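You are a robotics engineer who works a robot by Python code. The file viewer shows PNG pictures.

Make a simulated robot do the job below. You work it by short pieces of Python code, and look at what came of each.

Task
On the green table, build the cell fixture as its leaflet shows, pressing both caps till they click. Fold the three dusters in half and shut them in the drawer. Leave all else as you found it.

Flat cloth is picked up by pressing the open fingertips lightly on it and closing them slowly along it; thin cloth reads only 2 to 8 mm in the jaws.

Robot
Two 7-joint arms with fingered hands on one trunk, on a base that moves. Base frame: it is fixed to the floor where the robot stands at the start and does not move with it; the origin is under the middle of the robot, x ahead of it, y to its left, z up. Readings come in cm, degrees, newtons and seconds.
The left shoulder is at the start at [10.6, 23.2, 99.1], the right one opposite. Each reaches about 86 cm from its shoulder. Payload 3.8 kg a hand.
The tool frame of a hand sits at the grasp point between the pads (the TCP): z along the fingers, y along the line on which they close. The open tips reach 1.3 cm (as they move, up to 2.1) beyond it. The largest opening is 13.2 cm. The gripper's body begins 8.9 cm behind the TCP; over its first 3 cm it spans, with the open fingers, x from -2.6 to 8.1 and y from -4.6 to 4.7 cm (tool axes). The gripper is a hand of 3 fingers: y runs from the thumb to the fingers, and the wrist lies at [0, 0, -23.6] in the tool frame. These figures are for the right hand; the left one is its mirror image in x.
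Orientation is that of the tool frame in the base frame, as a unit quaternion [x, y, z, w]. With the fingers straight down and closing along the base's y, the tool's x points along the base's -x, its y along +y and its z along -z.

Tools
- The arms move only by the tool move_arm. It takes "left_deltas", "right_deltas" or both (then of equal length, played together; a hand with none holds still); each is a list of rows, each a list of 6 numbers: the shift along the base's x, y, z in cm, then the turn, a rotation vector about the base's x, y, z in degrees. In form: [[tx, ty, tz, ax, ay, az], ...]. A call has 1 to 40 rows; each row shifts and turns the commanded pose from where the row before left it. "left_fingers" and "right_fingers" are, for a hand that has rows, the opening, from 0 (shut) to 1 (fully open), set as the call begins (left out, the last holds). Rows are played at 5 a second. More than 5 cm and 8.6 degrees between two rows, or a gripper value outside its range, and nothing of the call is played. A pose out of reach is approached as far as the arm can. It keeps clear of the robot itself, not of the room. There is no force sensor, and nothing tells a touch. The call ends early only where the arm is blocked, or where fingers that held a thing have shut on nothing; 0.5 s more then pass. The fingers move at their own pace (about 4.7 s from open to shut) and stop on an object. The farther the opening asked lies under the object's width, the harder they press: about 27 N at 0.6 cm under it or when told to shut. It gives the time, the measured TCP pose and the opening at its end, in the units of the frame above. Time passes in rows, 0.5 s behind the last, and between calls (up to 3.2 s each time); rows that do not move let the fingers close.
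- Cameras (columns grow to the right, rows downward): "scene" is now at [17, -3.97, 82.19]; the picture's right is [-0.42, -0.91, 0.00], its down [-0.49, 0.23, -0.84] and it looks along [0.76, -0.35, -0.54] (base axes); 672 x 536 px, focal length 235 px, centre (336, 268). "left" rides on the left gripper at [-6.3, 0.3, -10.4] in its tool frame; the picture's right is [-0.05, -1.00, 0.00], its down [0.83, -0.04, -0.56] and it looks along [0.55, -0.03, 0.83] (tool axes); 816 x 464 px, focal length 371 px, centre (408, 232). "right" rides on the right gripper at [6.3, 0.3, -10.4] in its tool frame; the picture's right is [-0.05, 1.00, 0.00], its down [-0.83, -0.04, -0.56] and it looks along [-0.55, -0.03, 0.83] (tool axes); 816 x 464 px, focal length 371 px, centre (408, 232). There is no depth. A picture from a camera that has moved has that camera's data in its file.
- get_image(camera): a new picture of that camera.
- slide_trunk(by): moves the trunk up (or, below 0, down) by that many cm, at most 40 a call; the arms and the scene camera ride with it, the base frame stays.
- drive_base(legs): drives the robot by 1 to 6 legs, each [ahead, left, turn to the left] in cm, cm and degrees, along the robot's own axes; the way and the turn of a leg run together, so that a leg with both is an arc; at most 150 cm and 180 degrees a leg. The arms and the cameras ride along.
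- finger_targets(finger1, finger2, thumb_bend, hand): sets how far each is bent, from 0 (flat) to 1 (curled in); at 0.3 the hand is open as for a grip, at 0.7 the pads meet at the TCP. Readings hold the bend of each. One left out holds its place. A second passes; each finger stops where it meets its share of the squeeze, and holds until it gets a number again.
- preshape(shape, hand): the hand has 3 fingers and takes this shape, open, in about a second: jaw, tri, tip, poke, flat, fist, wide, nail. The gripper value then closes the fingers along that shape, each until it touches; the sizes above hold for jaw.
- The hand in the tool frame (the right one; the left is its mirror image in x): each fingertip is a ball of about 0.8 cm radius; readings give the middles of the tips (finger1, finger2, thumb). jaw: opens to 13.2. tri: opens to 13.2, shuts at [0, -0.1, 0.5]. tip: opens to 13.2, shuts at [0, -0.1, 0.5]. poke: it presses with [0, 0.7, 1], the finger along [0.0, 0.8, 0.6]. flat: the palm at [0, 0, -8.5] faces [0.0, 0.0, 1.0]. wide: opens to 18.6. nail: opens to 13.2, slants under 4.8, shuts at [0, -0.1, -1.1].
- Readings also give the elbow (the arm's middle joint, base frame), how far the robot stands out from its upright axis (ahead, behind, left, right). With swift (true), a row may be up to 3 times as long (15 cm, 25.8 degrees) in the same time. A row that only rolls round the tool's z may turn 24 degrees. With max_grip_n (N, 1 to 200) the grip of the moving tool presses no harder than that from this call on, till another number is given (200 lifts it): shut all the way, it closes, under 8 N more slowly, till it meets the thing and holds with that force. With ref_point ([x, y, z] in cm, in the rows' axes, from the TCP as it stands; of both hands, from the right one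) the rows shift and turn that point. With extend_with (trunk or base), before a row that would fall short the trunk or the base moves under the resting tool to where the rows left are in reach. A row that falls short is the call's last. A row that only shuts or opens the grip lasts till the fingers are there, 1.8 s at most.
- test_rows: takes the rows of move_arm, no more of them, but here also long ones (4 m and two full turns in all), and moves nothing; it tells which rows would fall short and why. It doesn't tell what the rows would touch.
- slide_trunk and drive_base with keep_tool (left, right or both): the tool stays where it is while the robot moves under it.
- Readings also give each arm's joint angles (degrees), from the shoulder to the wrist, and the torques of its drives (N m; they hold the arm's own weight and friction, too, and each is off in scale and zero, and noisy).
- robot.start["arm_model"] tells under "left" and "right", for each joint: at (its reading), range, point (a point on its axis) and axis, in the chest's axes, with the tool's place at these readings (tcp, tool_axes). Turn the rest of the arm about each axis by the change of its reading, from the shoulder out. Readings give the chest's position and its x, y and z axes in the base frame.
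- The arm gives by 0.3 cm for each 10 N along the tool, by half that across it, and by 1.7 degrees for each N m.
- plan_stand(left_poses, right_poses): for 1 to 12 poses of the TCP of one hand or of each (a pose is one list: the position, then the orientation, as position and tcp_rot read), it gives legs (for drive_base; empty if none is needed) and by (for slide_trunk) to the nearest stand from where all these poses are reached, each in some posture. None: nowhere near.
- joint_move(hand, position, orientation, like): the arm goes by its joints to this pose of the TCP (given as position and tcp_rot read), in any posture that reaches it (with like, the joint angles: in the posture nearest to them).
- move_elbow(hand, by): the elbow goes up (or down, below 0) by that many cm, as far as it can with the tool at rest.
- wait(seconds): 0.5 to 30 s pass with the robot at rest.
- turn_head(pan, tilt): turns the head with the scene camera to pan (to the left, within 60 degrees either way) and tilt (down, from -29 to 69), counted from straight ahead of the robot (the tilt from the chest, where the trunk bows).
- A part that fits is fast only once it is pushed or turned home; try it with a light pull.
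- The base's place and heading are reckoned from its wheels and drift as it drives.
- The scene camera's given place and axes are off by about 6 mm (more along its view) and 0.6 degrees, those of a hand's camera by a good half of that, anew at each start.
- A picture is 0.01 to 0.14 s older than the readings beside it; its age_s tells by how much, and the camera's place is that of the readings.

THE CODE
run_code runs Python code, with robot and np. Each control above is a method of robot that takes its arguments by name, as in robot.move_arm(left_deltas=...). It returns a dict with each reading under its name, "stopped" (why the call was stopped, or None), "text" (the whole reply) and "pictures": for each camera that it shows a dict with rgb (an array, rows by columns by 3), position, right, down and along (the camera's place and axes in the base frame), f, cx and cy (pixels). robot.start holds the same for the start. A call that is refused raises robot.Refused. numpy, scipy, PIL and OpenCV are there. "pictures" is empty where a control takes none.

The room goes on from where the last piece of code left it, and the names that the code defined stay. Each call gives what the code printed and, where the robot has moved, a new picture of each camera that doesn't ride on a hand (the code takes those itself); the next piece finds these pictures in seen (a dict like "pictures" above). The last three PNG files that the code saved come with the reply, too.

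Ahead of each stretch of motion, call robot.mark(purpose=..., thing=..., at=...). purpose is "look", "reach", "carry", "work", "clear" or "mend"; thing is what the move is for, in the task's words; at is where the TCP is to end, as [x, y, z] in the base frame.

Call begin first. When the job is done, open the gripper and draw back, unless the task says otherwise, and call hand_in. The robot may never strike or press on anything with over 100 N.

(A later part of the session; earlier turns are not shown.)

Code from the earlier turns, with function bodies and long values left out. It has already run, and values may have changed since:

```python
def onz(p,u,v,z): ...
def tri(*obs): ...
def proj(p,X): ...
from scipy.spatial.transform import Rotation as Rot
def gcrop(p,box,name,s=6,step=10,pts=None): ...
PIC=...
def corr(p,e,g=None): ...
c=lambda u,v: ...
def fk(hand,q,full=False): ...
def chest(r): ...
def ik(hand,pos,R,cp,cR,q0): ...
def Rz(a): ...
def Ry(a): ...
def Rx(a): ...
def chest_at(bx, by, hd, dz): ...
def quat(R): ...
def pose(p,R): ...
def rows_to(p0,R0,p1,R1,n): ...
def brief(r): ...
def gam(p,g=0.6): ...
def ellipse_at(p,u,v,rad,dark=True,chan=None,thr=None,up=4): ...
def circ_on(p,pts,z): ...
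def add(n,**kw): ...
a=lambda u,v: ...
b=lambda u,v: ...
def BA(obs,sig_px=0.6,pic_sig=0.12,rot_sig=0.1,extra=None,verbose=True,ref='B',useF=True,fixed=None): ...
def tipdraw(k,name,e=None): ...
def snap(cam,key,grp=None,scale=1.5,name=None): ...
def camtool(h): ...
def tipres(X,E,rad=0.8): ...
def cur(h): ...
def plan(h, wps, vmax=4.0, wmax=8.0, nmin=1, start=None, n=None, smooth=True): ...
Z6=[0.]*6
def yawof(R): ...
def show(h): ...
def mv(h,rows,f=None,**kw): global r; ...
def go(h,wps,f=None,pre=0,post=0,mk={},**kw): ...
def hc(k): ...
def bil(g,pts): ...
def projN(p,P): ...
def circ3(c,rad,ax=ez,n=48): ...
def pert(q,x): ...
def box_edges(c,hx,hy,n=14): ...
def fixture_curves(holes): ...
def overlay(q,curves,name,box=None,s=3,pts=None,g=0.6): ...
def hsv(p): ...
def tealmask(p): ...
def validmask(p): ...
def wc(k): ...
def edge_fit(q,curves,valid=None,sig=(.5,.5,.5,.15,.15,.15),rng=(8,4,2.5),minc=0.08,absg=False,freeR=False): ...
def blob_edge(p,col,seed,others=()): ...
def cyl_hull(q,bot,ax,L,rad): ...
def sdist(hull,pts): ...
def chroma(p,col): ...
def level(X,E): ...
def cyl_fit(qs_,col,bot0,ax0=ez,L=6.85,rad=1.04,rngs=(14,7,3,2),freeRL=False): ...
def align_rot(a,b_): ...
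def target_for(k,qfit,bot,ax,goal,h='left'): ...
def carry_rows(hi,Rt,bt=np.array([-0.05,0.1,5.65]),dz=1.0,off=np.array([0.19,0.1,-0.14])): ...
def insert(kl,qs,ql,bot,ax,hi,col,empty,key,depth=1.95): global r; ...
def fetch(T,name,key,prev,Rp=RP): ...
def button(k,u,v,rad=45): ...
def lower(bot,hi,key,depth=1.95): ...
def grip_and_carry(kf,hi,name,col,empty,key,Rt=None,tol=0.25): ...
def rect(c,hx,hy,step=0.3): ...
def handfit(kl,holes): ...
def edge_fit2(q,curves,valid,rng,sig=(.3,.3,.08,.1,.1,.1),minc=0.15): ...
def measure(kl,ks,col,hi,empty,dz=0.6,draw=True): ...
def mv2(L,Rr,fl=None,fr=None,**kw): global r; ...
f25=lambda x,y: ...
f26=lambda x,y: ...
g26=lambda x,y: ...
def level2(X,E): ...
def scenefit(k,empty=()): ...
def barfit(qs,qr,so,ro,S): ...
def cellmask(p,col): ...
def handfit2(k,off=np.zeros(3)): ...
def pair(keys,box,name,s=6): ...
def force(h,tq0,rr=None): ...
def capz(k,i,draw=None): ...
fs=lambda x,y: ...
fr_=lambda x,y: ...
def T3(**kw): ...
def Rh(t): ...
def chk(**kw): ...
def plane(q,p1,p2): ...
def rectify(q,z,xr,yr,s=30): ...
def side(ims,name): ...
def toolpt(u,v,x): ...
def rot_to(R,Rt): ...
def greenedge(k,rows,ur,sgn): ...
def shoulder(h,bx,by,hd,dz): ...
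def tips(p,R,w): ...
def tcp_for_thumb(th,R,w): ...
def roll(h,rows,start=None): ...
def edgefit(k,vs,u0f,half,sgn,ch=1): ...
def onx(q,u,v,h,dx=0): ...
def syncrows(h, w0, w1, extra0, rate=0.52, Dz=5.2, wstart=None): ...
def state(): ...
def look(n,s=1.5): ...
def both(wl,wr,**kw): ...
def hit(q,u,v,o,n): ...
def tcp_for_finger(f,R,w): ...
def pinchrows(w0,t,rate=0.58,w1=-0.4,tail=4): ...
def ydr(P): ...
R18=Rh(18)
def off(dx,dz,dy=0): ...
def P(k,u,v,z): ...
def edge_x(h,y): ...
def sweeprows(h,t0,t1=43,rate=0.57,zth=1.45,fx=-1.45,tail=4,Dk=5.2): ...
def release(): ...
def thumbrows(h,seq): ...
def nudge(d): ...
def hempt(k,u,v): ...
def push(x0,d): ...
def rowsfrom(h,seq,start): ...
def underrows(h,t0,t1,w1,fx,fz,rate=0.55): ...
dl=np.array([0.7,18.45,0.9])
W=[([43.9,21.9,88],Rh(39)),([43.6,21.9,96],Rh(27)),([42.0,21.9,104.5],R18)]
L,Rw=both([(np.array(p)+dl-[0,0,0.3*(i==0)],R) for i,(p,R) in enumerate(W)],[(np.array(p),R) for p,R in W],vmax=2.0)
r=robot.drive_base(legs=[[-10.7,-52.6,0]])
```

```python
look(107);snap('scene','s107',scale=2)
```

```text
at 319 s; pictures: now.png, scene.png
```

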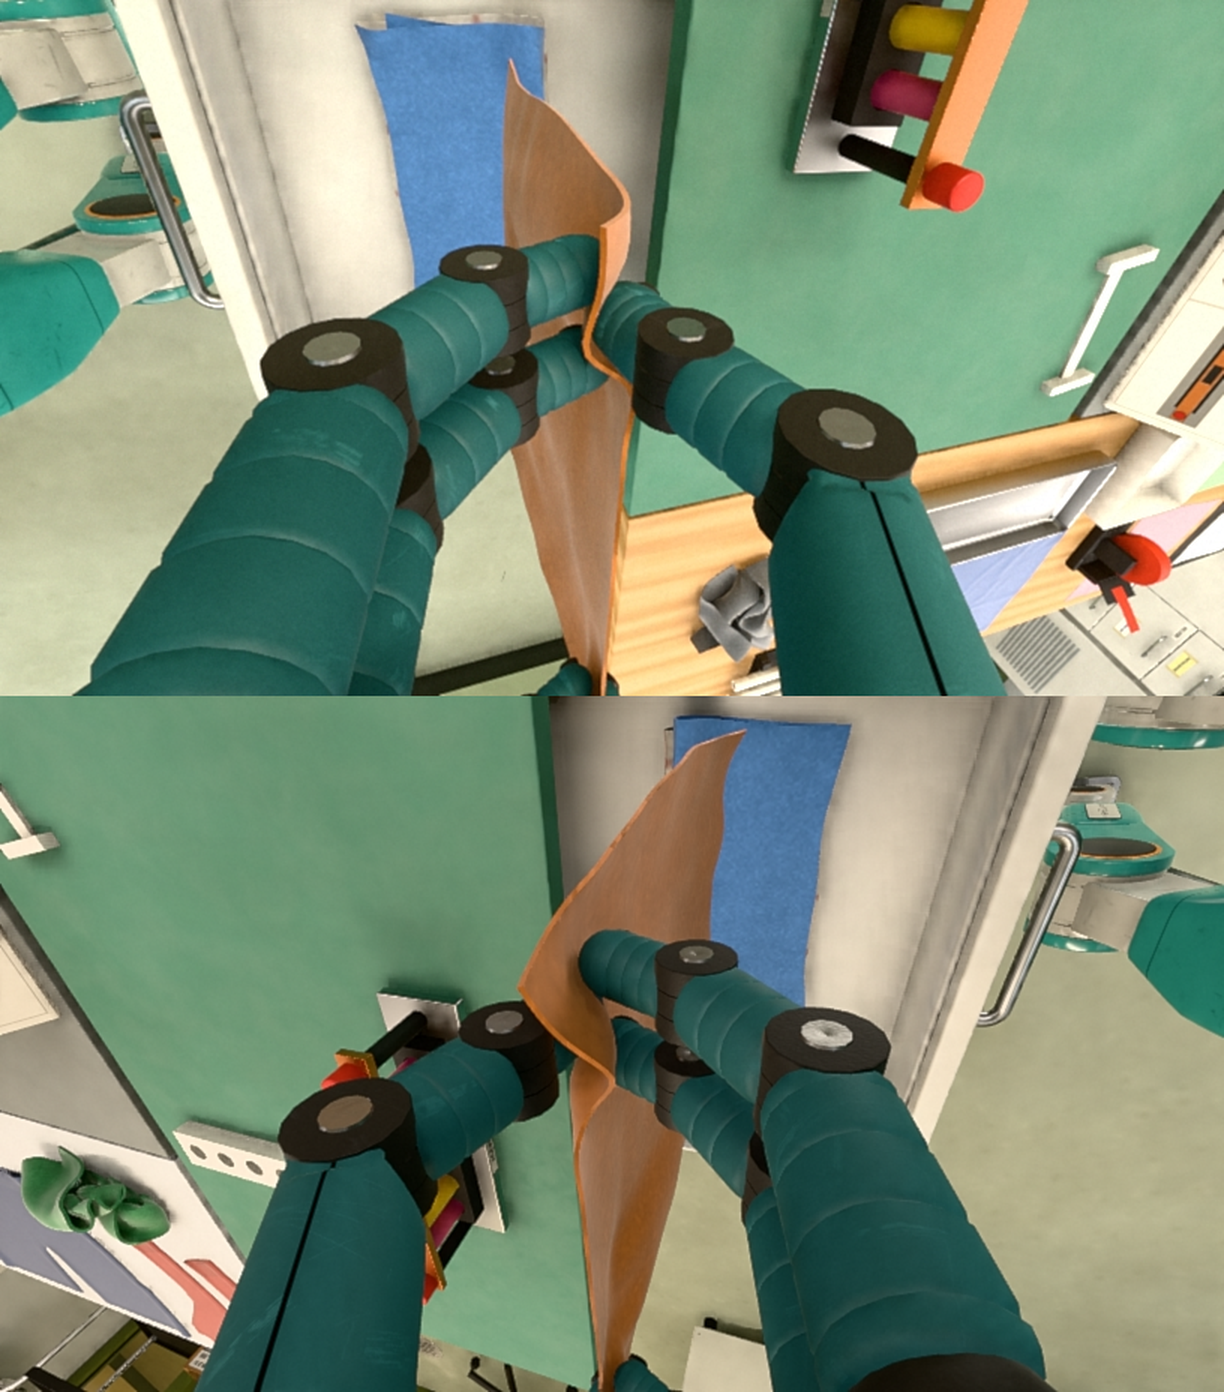

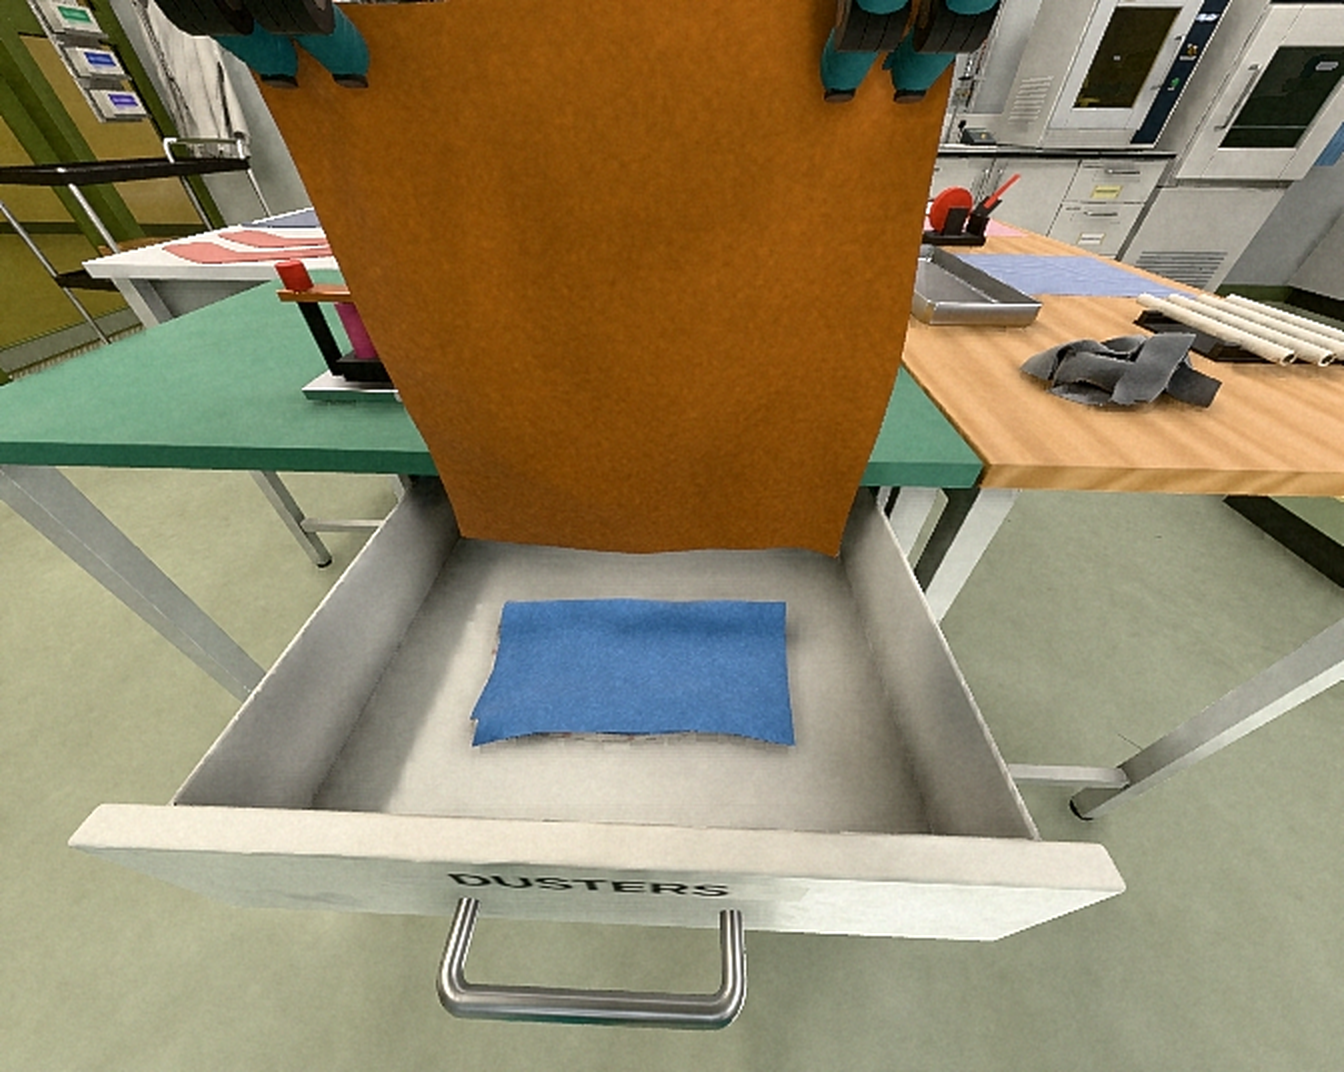

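```python
S=wc('s107');Lq=wc('l107');Rq=wc('r107')
print('bottom L',tri((S,*b(461,536)),(Lq,*a(510,59))))
print('bottom R',tri((S,*b(838,556)),(Rq,*a(746,729-696))))
print('bottom mid',onz(S,*b(640,553),81.8))
print('stack hem',[onz(S,*b(u,v),68.9).round(1) for u,v in [(474,745),(560,735),(640,735),(720,734),(793,744)]],'fold',[onz(S,*b(u,v),69.8).round(1) for u,v in [(506,602),(785,603)]])
print('stack tri',tri((S,*b(474,745)),(Lq,*a(357,26))),tri((S,*b(793,744)),(Rq,*a(851,724-696))),tri((S,*b(785,603)),(Rq,*a(676,719-696))))
print('panel top',[onz(S,*b(u,v),78.7).round(1) for u,v in [(103,805),(68,846),(1100,845),(1126,888)]])
print('rim',[onz(S,*b(u,v),77).round(1) for u,v in [(175,800),(410,485),(1038,838),(872,492)]])
print('table edge',[onz(S,*b(u,v),81.8).round(1) for u,v in [(100,445),(400,450),(900,461),(980,464)]])
print('handle',[onz(S,*b(u,v),71.2).round(1) for u,v in [(480,1003),(710,1010)]])
```

```text
bottom L (array([ 33.55, -10.94,  81.56]), array([0.06, 0.06]))
bottom R (array([ 30.63, -35.6 ,  82.45]), array([0., 0.]))
bottom mid [ 31.63 -23.18  81.8 ]
stack hem [array([ 25.1, -10.9,  68.9]), array([ 25.8, -17. ,  68.9]), array([ 25.7, -22.9,  68.9]), array([ 25.7, -28.8,  68.9]), array([ 25. , -34. ,  68.9])] fold [array([ 37.7, -10.3,  69.8]), array([ 37.4, -35.7,  69.8])]
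stack tri (array([ 25.42, -10.44,  67.95]), array([0.15, 0.15])) (array([ 25.15, -34.29,  68.33]), array([0.11, 0.11])) (array([ 36.72, -35.42,  70.64]), array([0.01, 0.01]))
panel top [array([18. ,  1.5, 78.7]), array([16.4,  1.6, 78.7]), array([ 15.9, -44.3,  78.7]), array([ 14.4, -44.3,  78.7])]
rim [array([18.8, -0. , 77. ]), array([45.8, -1. , 77. ]), array([ 16.7, -42.8,  77. ]), array([ 44.6, -43.9,  77. ])]
table edge [array([45. , 22.9, 81.8]), array([44.2, -2.6, 81.8]), array([ 42.4, -44.1,  81.8]), array([ 41.9, -50.5,  81.8])]
handle [array([ 11.7, -15.9,  71.2]), array([ 11.3, -26.9,  71.2])]
at 319 s; pictures: none, as the robot has not moved
```

```python
robot.mark(purpose='work',thing='orange duster',at=[37.5,-31.4,79.7])
pl,_=cur('left');pr,_=cur('right')
D1=[(-3.6,-6,0.4),(-5.6,-11.3,0.6),(-4.5,-13.7,0.65),(1.2,-19.3,0.65),(6.6,-24.3,0.65)]
ex=[0.6,1,1,0.5,0]
wl=[(pl+off(x-0.4*e,z+0.45*min(1,0.6+0.4*i),y),R18) for i,((x,z,y),e) in enumerate(zip(D1,ex))]
wr=[(pr+off(x+0.4*e,z-0.45*min(1,0.6+0.4*i),y),R18) for i,((x,z,y),e) in enumerate(zip(D1,ex))]
L,Rw=both(wl,wr,vmax=1.8)
print(len(L));mv2(L,Rw)
look(108);snap('scene','s108',scale=0);gcrop(PIC['s108'],(190,220,460,410),'c1.png',5,10)
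```

```text
19
left t 323.7 stop None [ 38.06 -13.23  81.57] yaw 88.3 zaxis [ 0.31 -0.01 -0.95] w 0.0 q [108.4, 45.4, -118.5, 111.4, -115.7, 47.9, 99.6]
right t 323.7 stop None [ 37.58 -31.58  79.73] yaw 88.0 zaxis [ 0.31 -0.01 -0.95] w 0.0 q [80.3, 40.2, -83.5, 106.1, 54.1, -76.4, -89.1]
at 324 s; pictures: scene, now.png, c1.png
```

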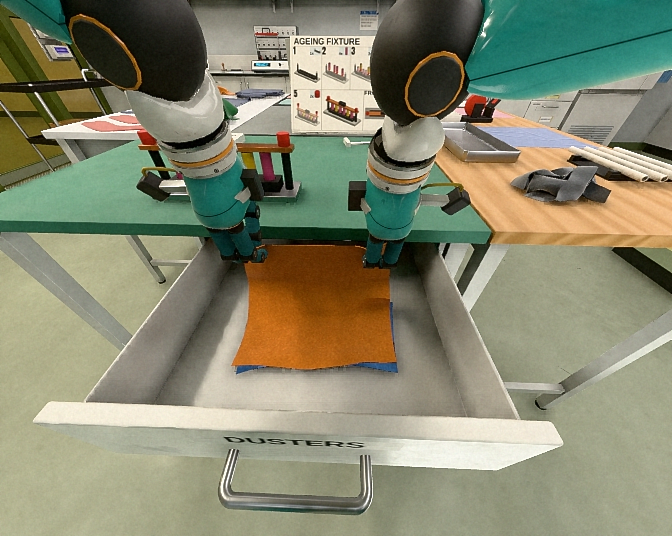

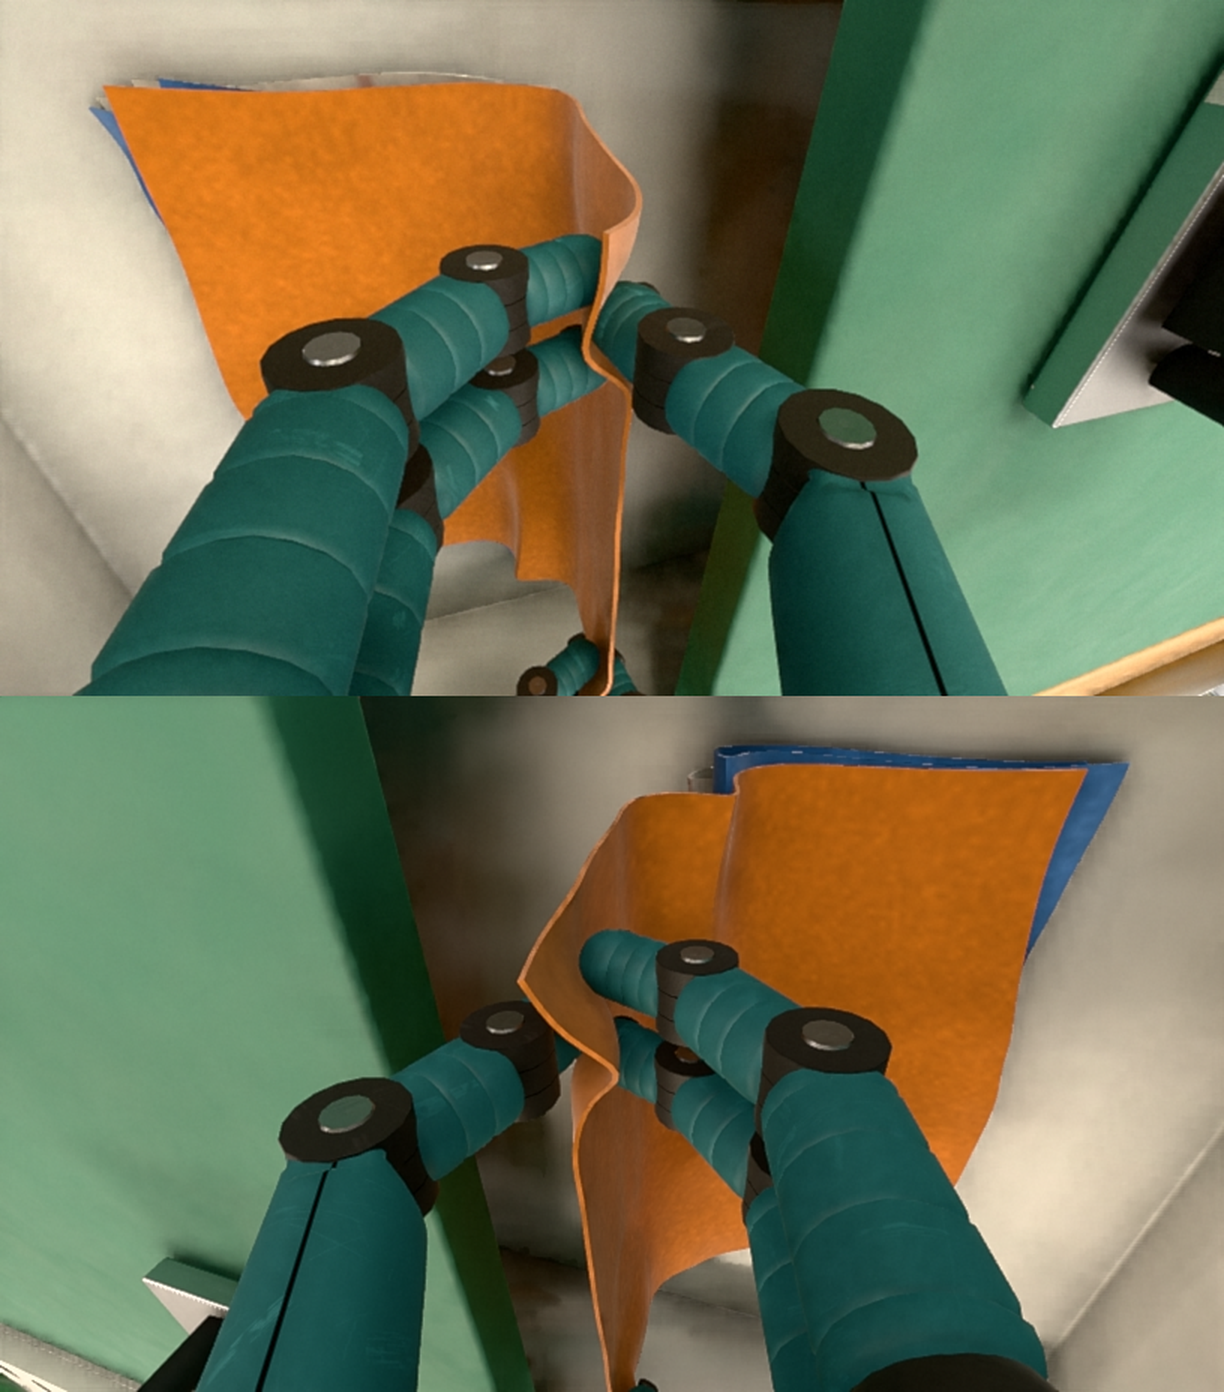

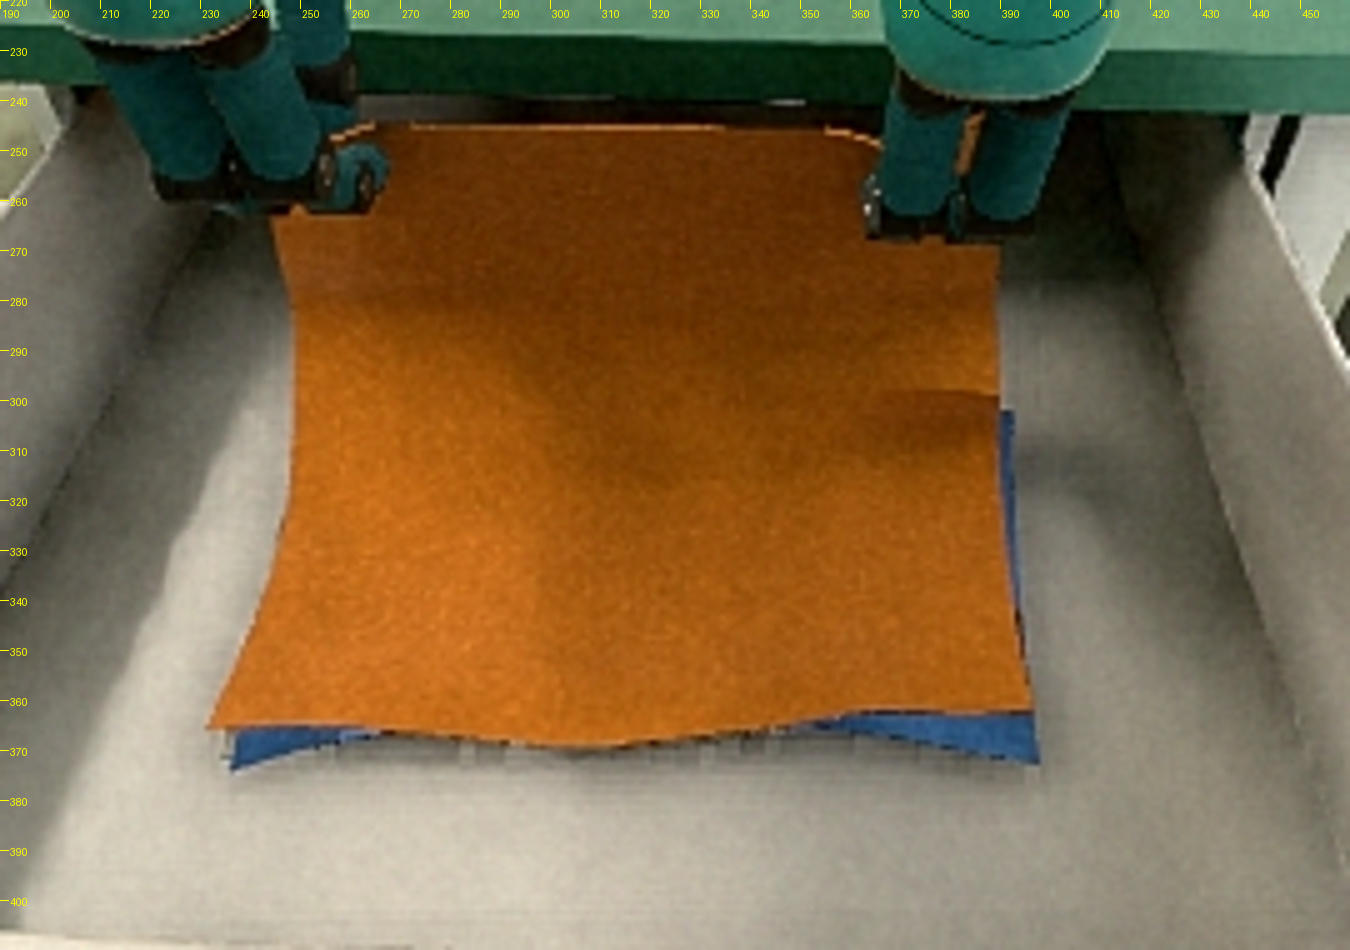

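```python
S=wc('s108');Lq=wc('l108');Rq=wc('r108')
print('L',tri((S,231,365.5),(Lq,*a(104,87))),'R',tri((S,396.5,362),(Rq,*a(1088,769-696))))
print([onz(S,u,v,69.2).round(2) for u,v in [(250,365),(280,367),(305,369),(335,366),(360,362),(378,362)]])
print('sides',onz(Lq,*a(200,90),69.2).round(2),onz(Lq,*a(450,85),70).round(2),onz(Rq,*a(1000,770-696),69.2).round(2),onz(Rq,*a(780,766-696),70.5).round(2))
```

```text
L (array([26.16, -9.83, 68.8 ]), array([0.04, 0.04])) R (array([ 26.26, -34.46,  69.08]), array([0.14, 0.14]))
[array([ 26.  , -12.72,  69.2 ]), array([ 25.66, -17.16,  69.2 ]), array([ 25.33, -20.82,  69.2 ]), array([ 25.74, -25.17,  69.2 ]), array([ 26.31, -28.88,  69.2 ]), array([ 26.29, -31.55,  69.2 ])]
sides [28.78 -9.97 69.2 ] [36.25 -9.95 70.  ] [ 28.44 -34.67  69.2 ] [ 34.69 -35.23  70.5 ]
at 324 s; pictures: none, as the robot has not moved
```

```python
robot.mark(purpose='work',thing='orange duster',at=[29.5,-31.5,71.3])
wl=[([34.3,-13.15,80.0],R18),([30.9,-13.05,77.2],R18),([28.7,-13.0,74.0],R18),([28.0,-13.0,71.8],R18)]
wr=[([34.7,-31.55,78.4],R18),([31.9,-31.5,76.0],R18),([30.1,-31.5,73.2],R18),([29.4,-31.45,71.25],R18)]
L,Rw=both(wl,wr,vmax=1.7)
print(len(L));mv2(L,Rw)
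look(109);snap('scene','s109',scale=0);gcrop(PIC['s109'],(190,250,460,410),'c1.png',5,10)
```

```text
10
left t 326.0 stop None [ 28.03 -12.99  71.82] yaw 87.7 zaxis [ 0.31 -0.01 -0.95] w 0.0 q [92.7, 39.7, -120.7, 119.2, -142.3, 57.1, 121.6]
right t 326.0 stop None [ 29.38 -31.41  71.22] yaw 87.9 zaxis [ 0.31 -0.   -0.95] w 0.0 q [70.0, 36.6, -91.0, 111.4, 38.5, -76.1, -77.5]
at 326 s; pictures: scene, now.png, c1.png
```

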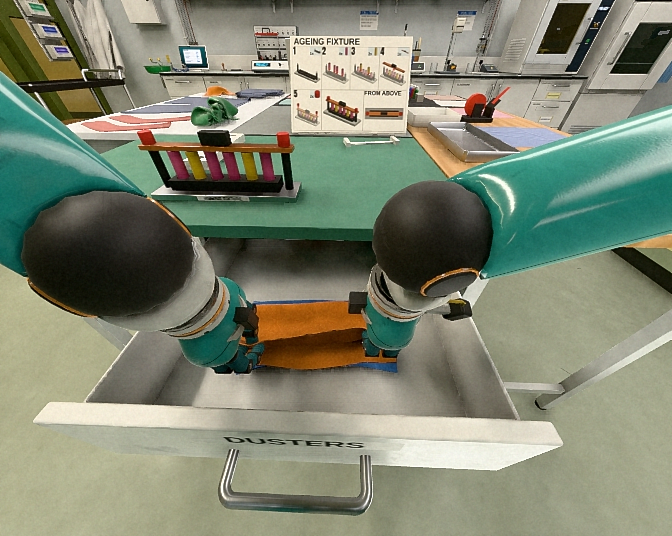

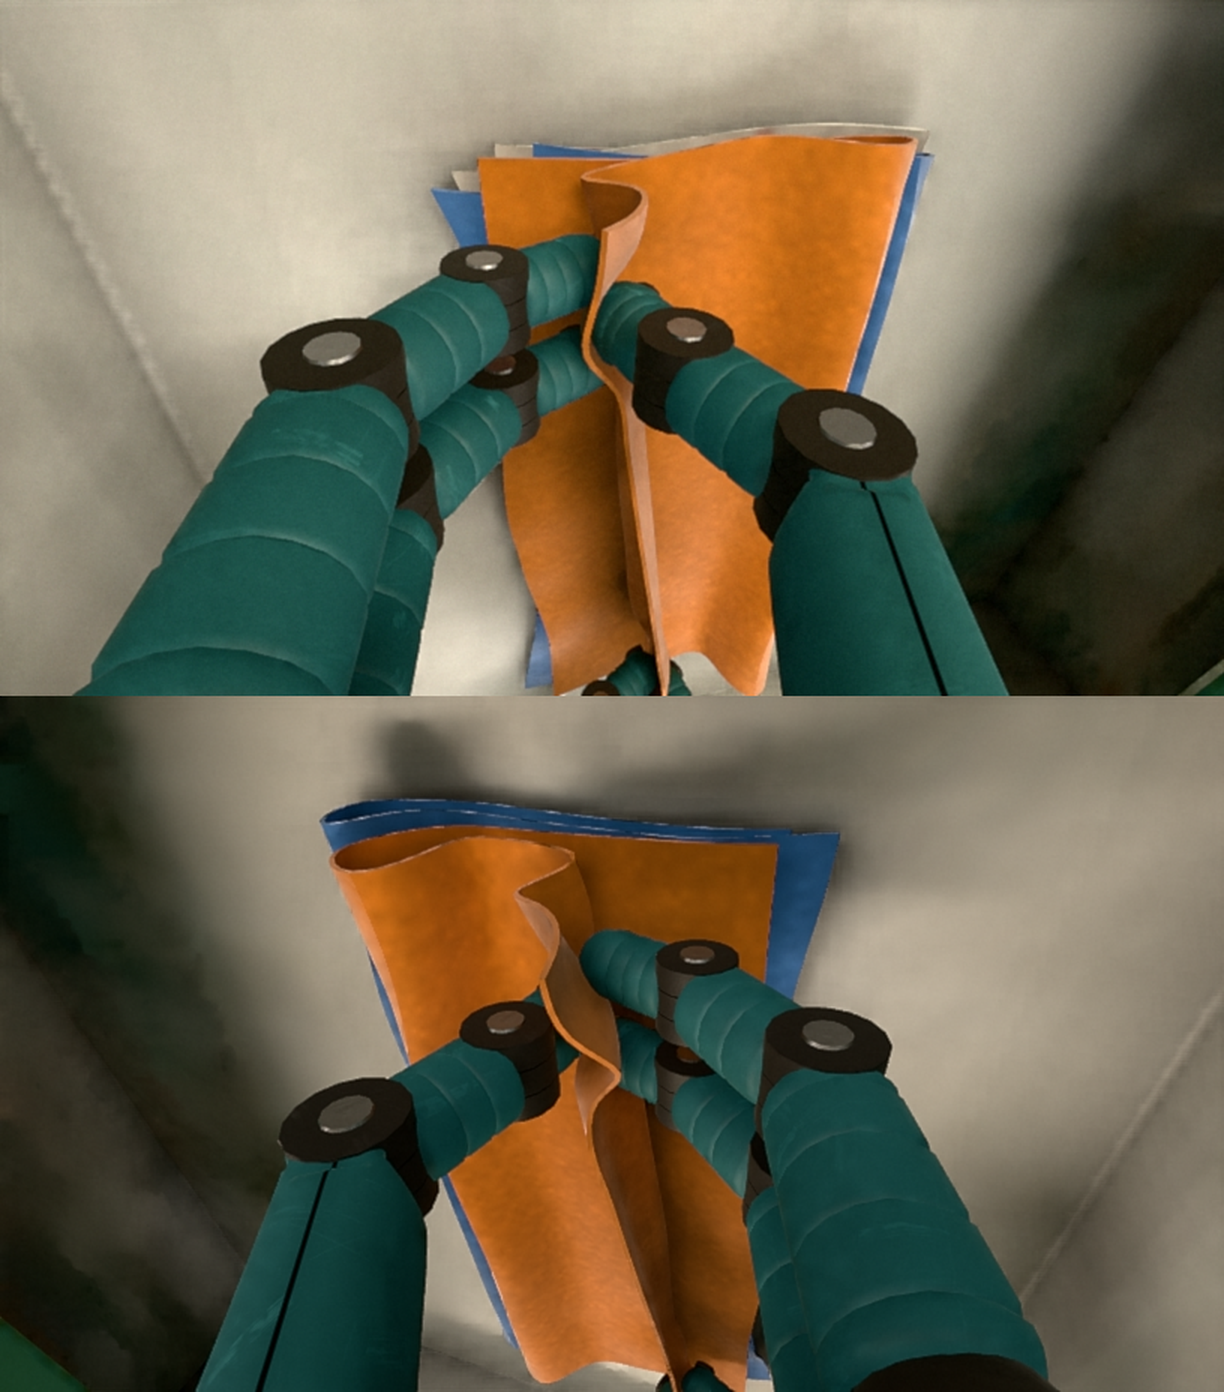

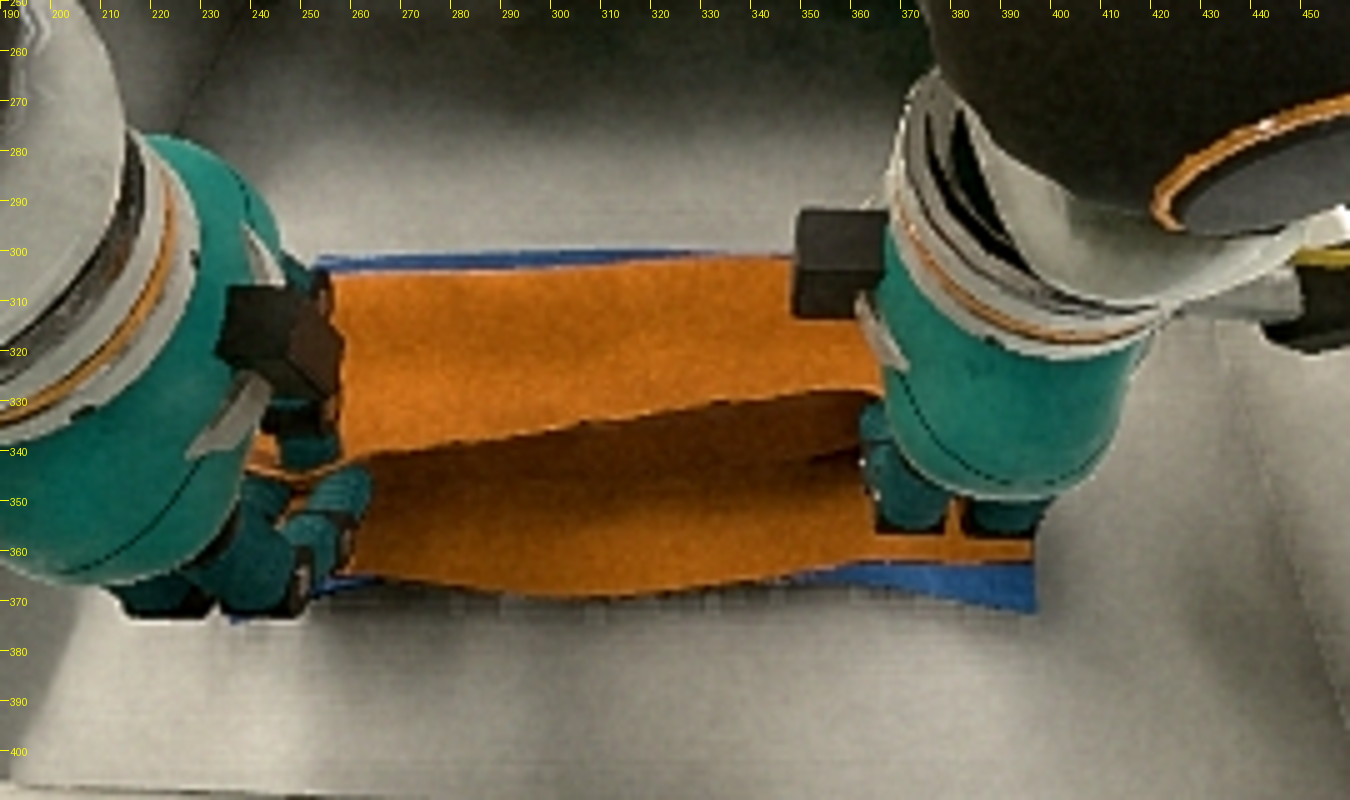

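```python
robot.mark(purpose='clear',thing='orange duster',at=[28.0,-31.4,83.3])
pl,_=cur('left');pr,_=cur('right')
L1,R1=both([(pl+off(-3.1,0.15),Rh(9))],[(pr+off(-4.0,0.2),Rh(9))],vmax=0.5)
sl=roll('left',L1)[-1];sr=roll('right',R1)[-1]
L2=plan('left',[(sl[0]+off(-0.2,3),Rh(9)),(sl[0]+off(2.5,12),Rh(12))],start=sl,vmax=2.6,n=6)
R2=plan('right',[(sr[0]+off(-0.4,3),Rh(9)),(sr[0]+off(2.0,12),Rh(12))],start=sr,vmax=2.6,n=6)
mv2([Z6]+L1+L2,[Z6]+R1+R2,0.3,0.3)
look(110);snap('scene','s110',scale=0);gcrop(PIC['s110'],(190,250,460,410),'c1.png',5,10)
```

```text
left t 330.5 stop None [ 27.41 -12.97  83.97] yaw 87.5 zaxis [ 0.21 -0.01 -0.98] w 3.82 q [111.5, 49.2, -117.6, 130.3, -116.4, 54.4, 109.8]
right t 330.5 stop None [ 27.38 -31.39  83.38] yaw 87.8 zaxis [ 0.21 -0.01 -0.98] w 4.1 q [80.5, 42.6, -80.8, 124.5, 60.1, -86.4, -77.6]
at 331 s; pictures: scene, now.png, c1.png
```

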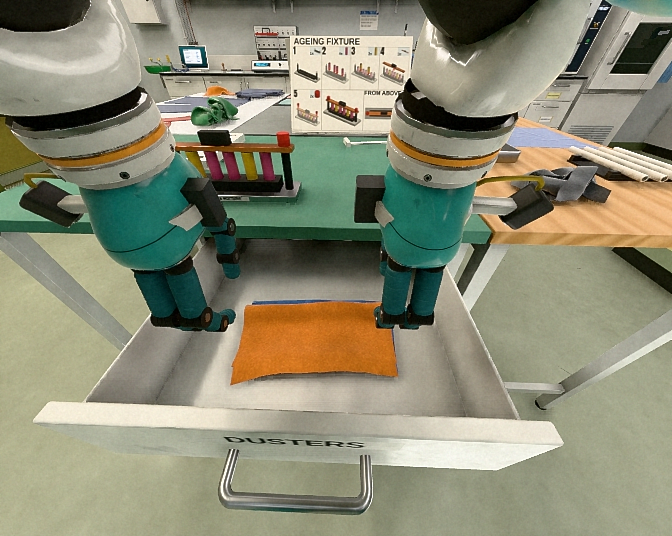

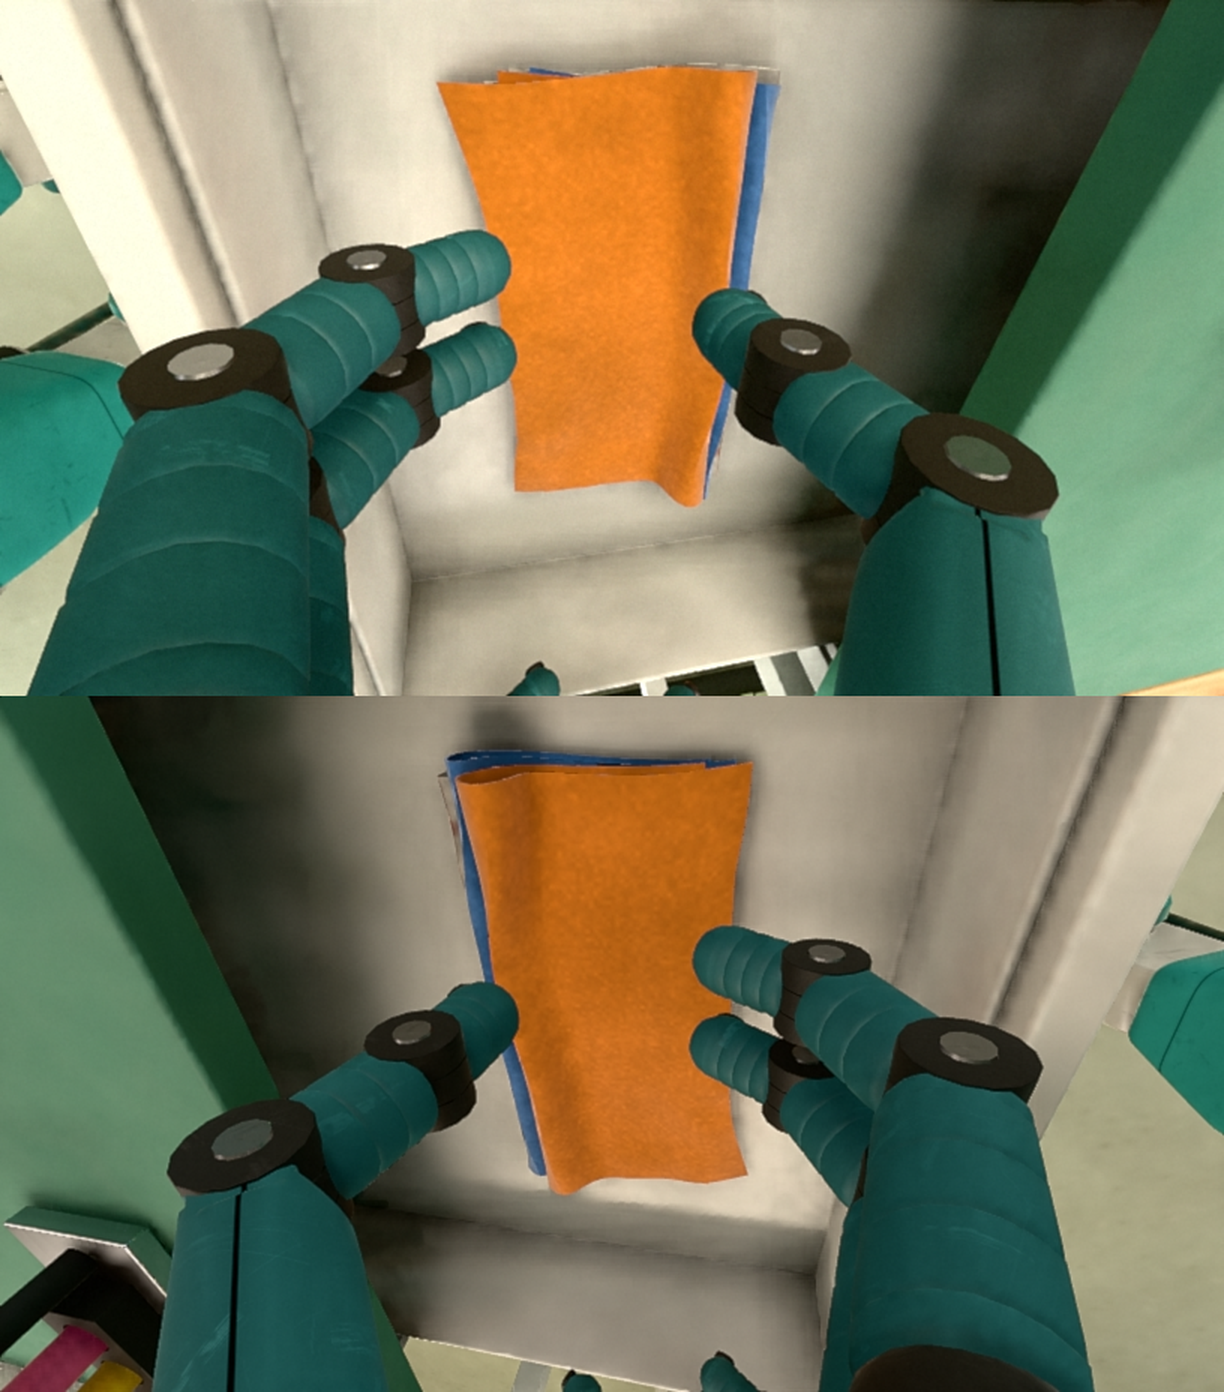

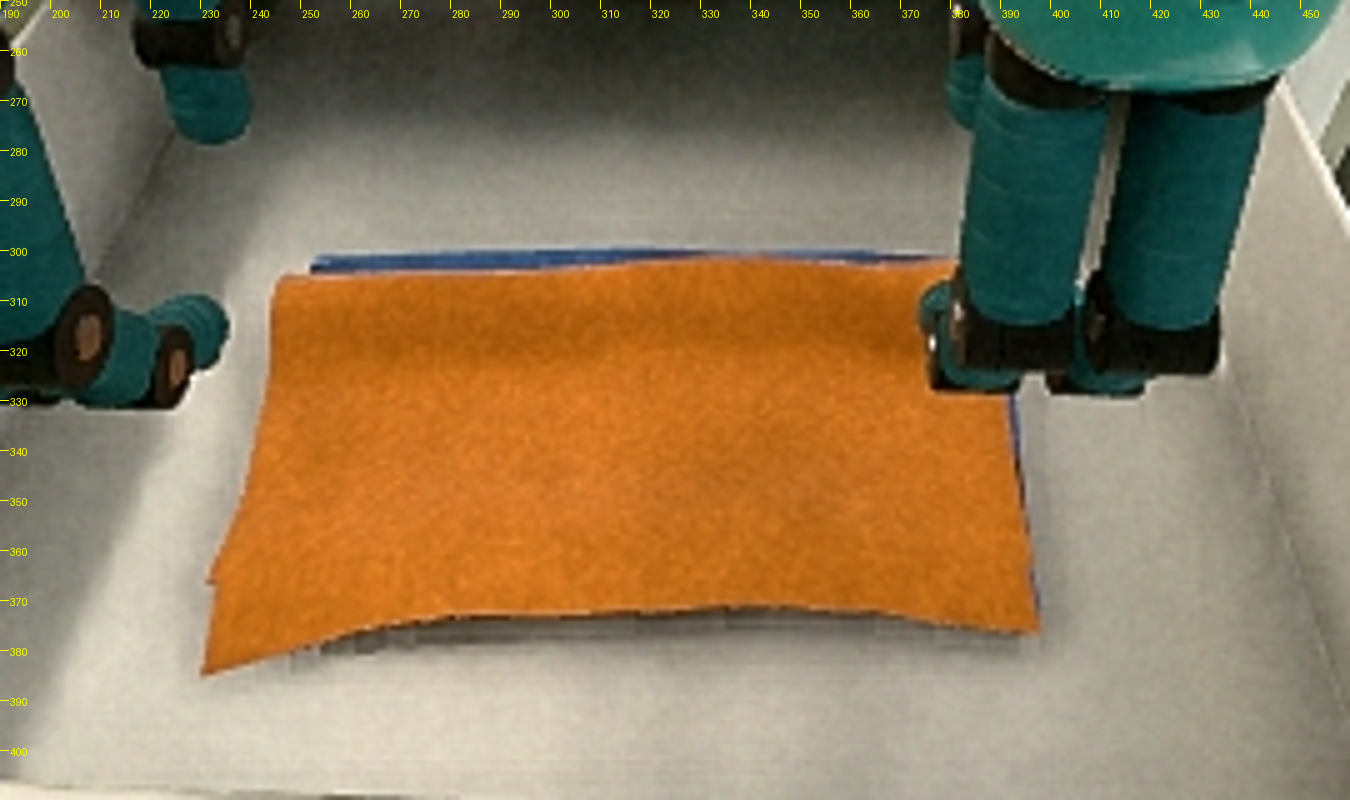

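```python
S=wc('s110');Lq=wc('l110');Rq=wc('r110')
tl_=tri((S,230,385),(Lq,*a(438,82)),(Rq,*a(748,1174-696)));bl_=tri((S,231,366),(Lq,*a(498,71)),(Rq,*a(708,1183-696)))
tr_=tri((S,398,376.5),(Rq,*a(752,763-696)),(Lq,*a(515,491)));br_=onz(Rq,*a(706,763-696),69.08)
print('top L',tl_,'bottom L',bl_);print('top R',tr_,'bottom R',br_)
print(np.linalg.norm(tl_[0]-bl_[0]),np.linalg.norm(tr_[0]-br_))
print('fold R',tri((Rq,*a(457,780-696)),(Lq,*a(702,500))),'fold L',tri((Lq,*a(757,72)),(S,245.5,305.5)))
print([onz(S,u,v,69.4).round(2) for u,v in [(250,379),(280,373.5),(305,372.5),(335,371),(360,372),(378,374.5)]])
gcrop(PIC['r110'],(280,20,520,110),'c2.png',6,10);gcrop(PIC['l110'],(280,30,530,110),'c3.png',6,10)
```

```text
top L (array([ 23.57, -10.18,  67.93]), array([0.13, 0.2 , 0.31])) bottom L (array([26.04, -9.73, 68.61]), array([0.11, 0.16, 0.26]))
top R (array([ 24.49, -34.31,  68.16]), array([0.1 , 0.22, 0.15])) bottom R [ 26.07 -34.54  69.08]
2.6011151454712618 1.8466639605497515
fold R (array([ 36.29, -34.73,  70.8 ]), array([0.17, 0.17])) fold L (array([36.3 , -9.64, 70.4 ]), array([0.16, 0.16]))
[array([ 23.9 , -13.32,  69.4 ]), array([ 24.63, -17.36,  69.4 ]), array([ 24.74, -20.89,  69.4 ]), array([ 24.92, -25.16,  69.4 ]), array([ 24.74, -28.73,  69.4 ]), array([ 24.36, -31.25,  69.4 ])]
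at 331 s; pictures: c2.png, c3.png
```

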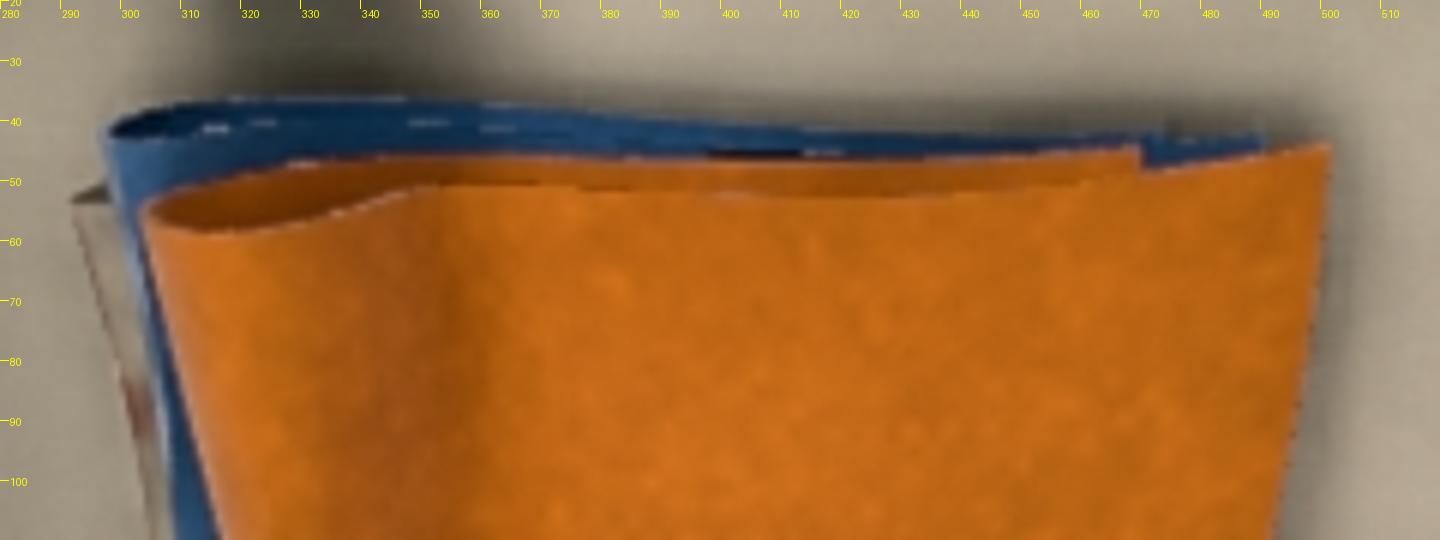

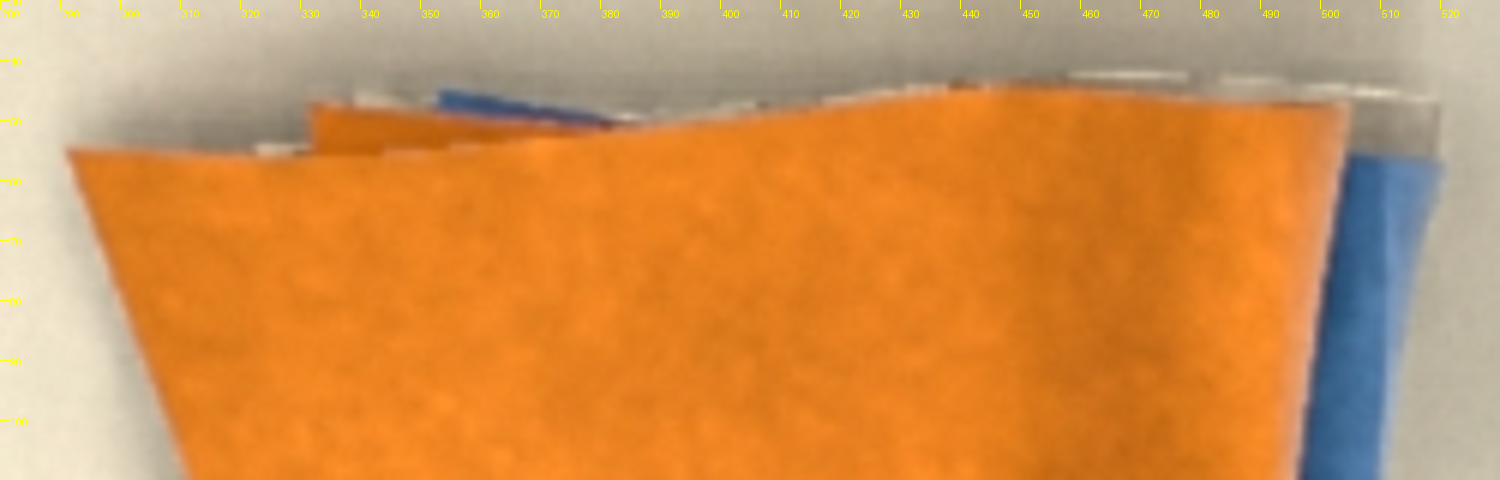

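```python
def pose(p,R): return list(map(float,p))+list(map(float,Rot.from_matrix(R).as_quat()))
for t0 in [20,35,50]:
    for y in [-26,-33]:
        res=robot.plan_stand(right_poses=[pose([11.5,y,75],Rh(t0)),pose([27,y-0.5,75],Rh(50)),pose([41.5,y-1,75],Rh(60))])
        print(t0,y,res['text'][:300])
# emulate a step back by shifting the targets ahead
for back in [10,14,18]:
    for t0 in [30,45]:
        rows=plan('right',[([10.5+back,-33,80],Rh(t0-8)),([11.5+back,-33,75],Rh(t0)),([27+back,-33.5,75],Rh(52)),([41.5+back,-34,75],Rh(60))],vmax=3)
        print(back,t0,robot.test_rows(right_deltas=rows)['text'].split('\n')[0][:250])
```

```text
20 -26 legs: [[-7.5, 7.5, 0.0]]
by: 0.0
20 -33 legs: [[-7.5, 0.0, 0.0]]
by: 0.0
35 -26 legs: [[-7.5, 7.5, 0.0]]
by: 0.0
35 -33 legs: [[-7.5, 0.0, 0.0]]
by: 0.0
50 -26 legs: [[-7.5, 15.0, 0.0]]
by: 0.0
50 -33 legs: [[-7.5, 7.5, 0.0]]
by: 0.0
10 30 every row is in reach
10 45 right hand would fall short: row 3, 4 (row 3: the arm would meet the robot's body; short by 2.0 cm and 7.0 degrees; another posture of the arm reaches the last pose; with extend_with the robot looks for a place from which the rows are in reach)
14 30 every row is in reach
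14 45 every row is in reach
18 30 every row is in reach
18 45 every row is in reach
at 331 s; pictures: scene
```

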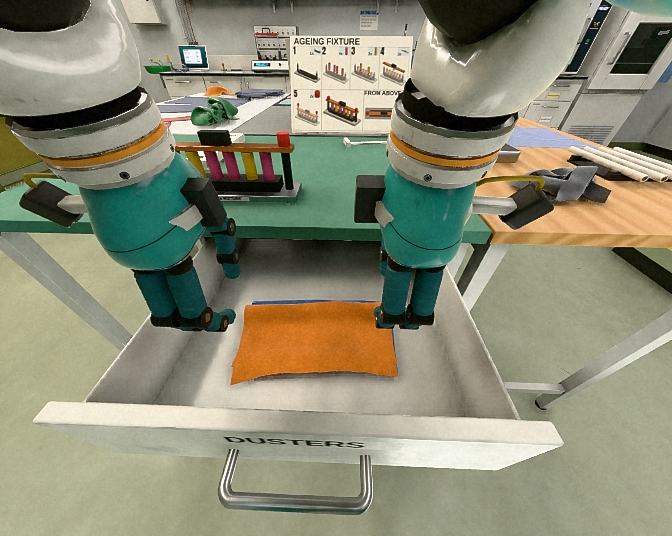

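```python
robot.mark(purpose='reach',thing='drawer',at=[12.0,-32.0,75.2])
r=robot.drive_base(legs=[[-16.5,0,0]]);show('left');show('right');print(r['robot x, y, heading'],r['stopped'])
look(111);snap('scene','s111',scale=2)
```

```text
left t 332.5 stop None [ 10.82 -12.96  83.92] yaw 87.4 zaxis [ 0.21 -0.01 -0.98] w 3.82 q [111.4, 49.2, -117.6, 130.3, -116.4, 54.4, 109.9]
right t 332.5 stop None [ 10.72 -31.37  83.38] yaw 87.6 zaxis [ 0.21 -0.01 -0.98] w 4.1 q [80.5, 42.6, -80.8, 124.5, 60.0, -86.4, -77.5]
[-25.45, -24.27, -0.3] None
at 332 s; pictures: scene, now.png, scene.png
```

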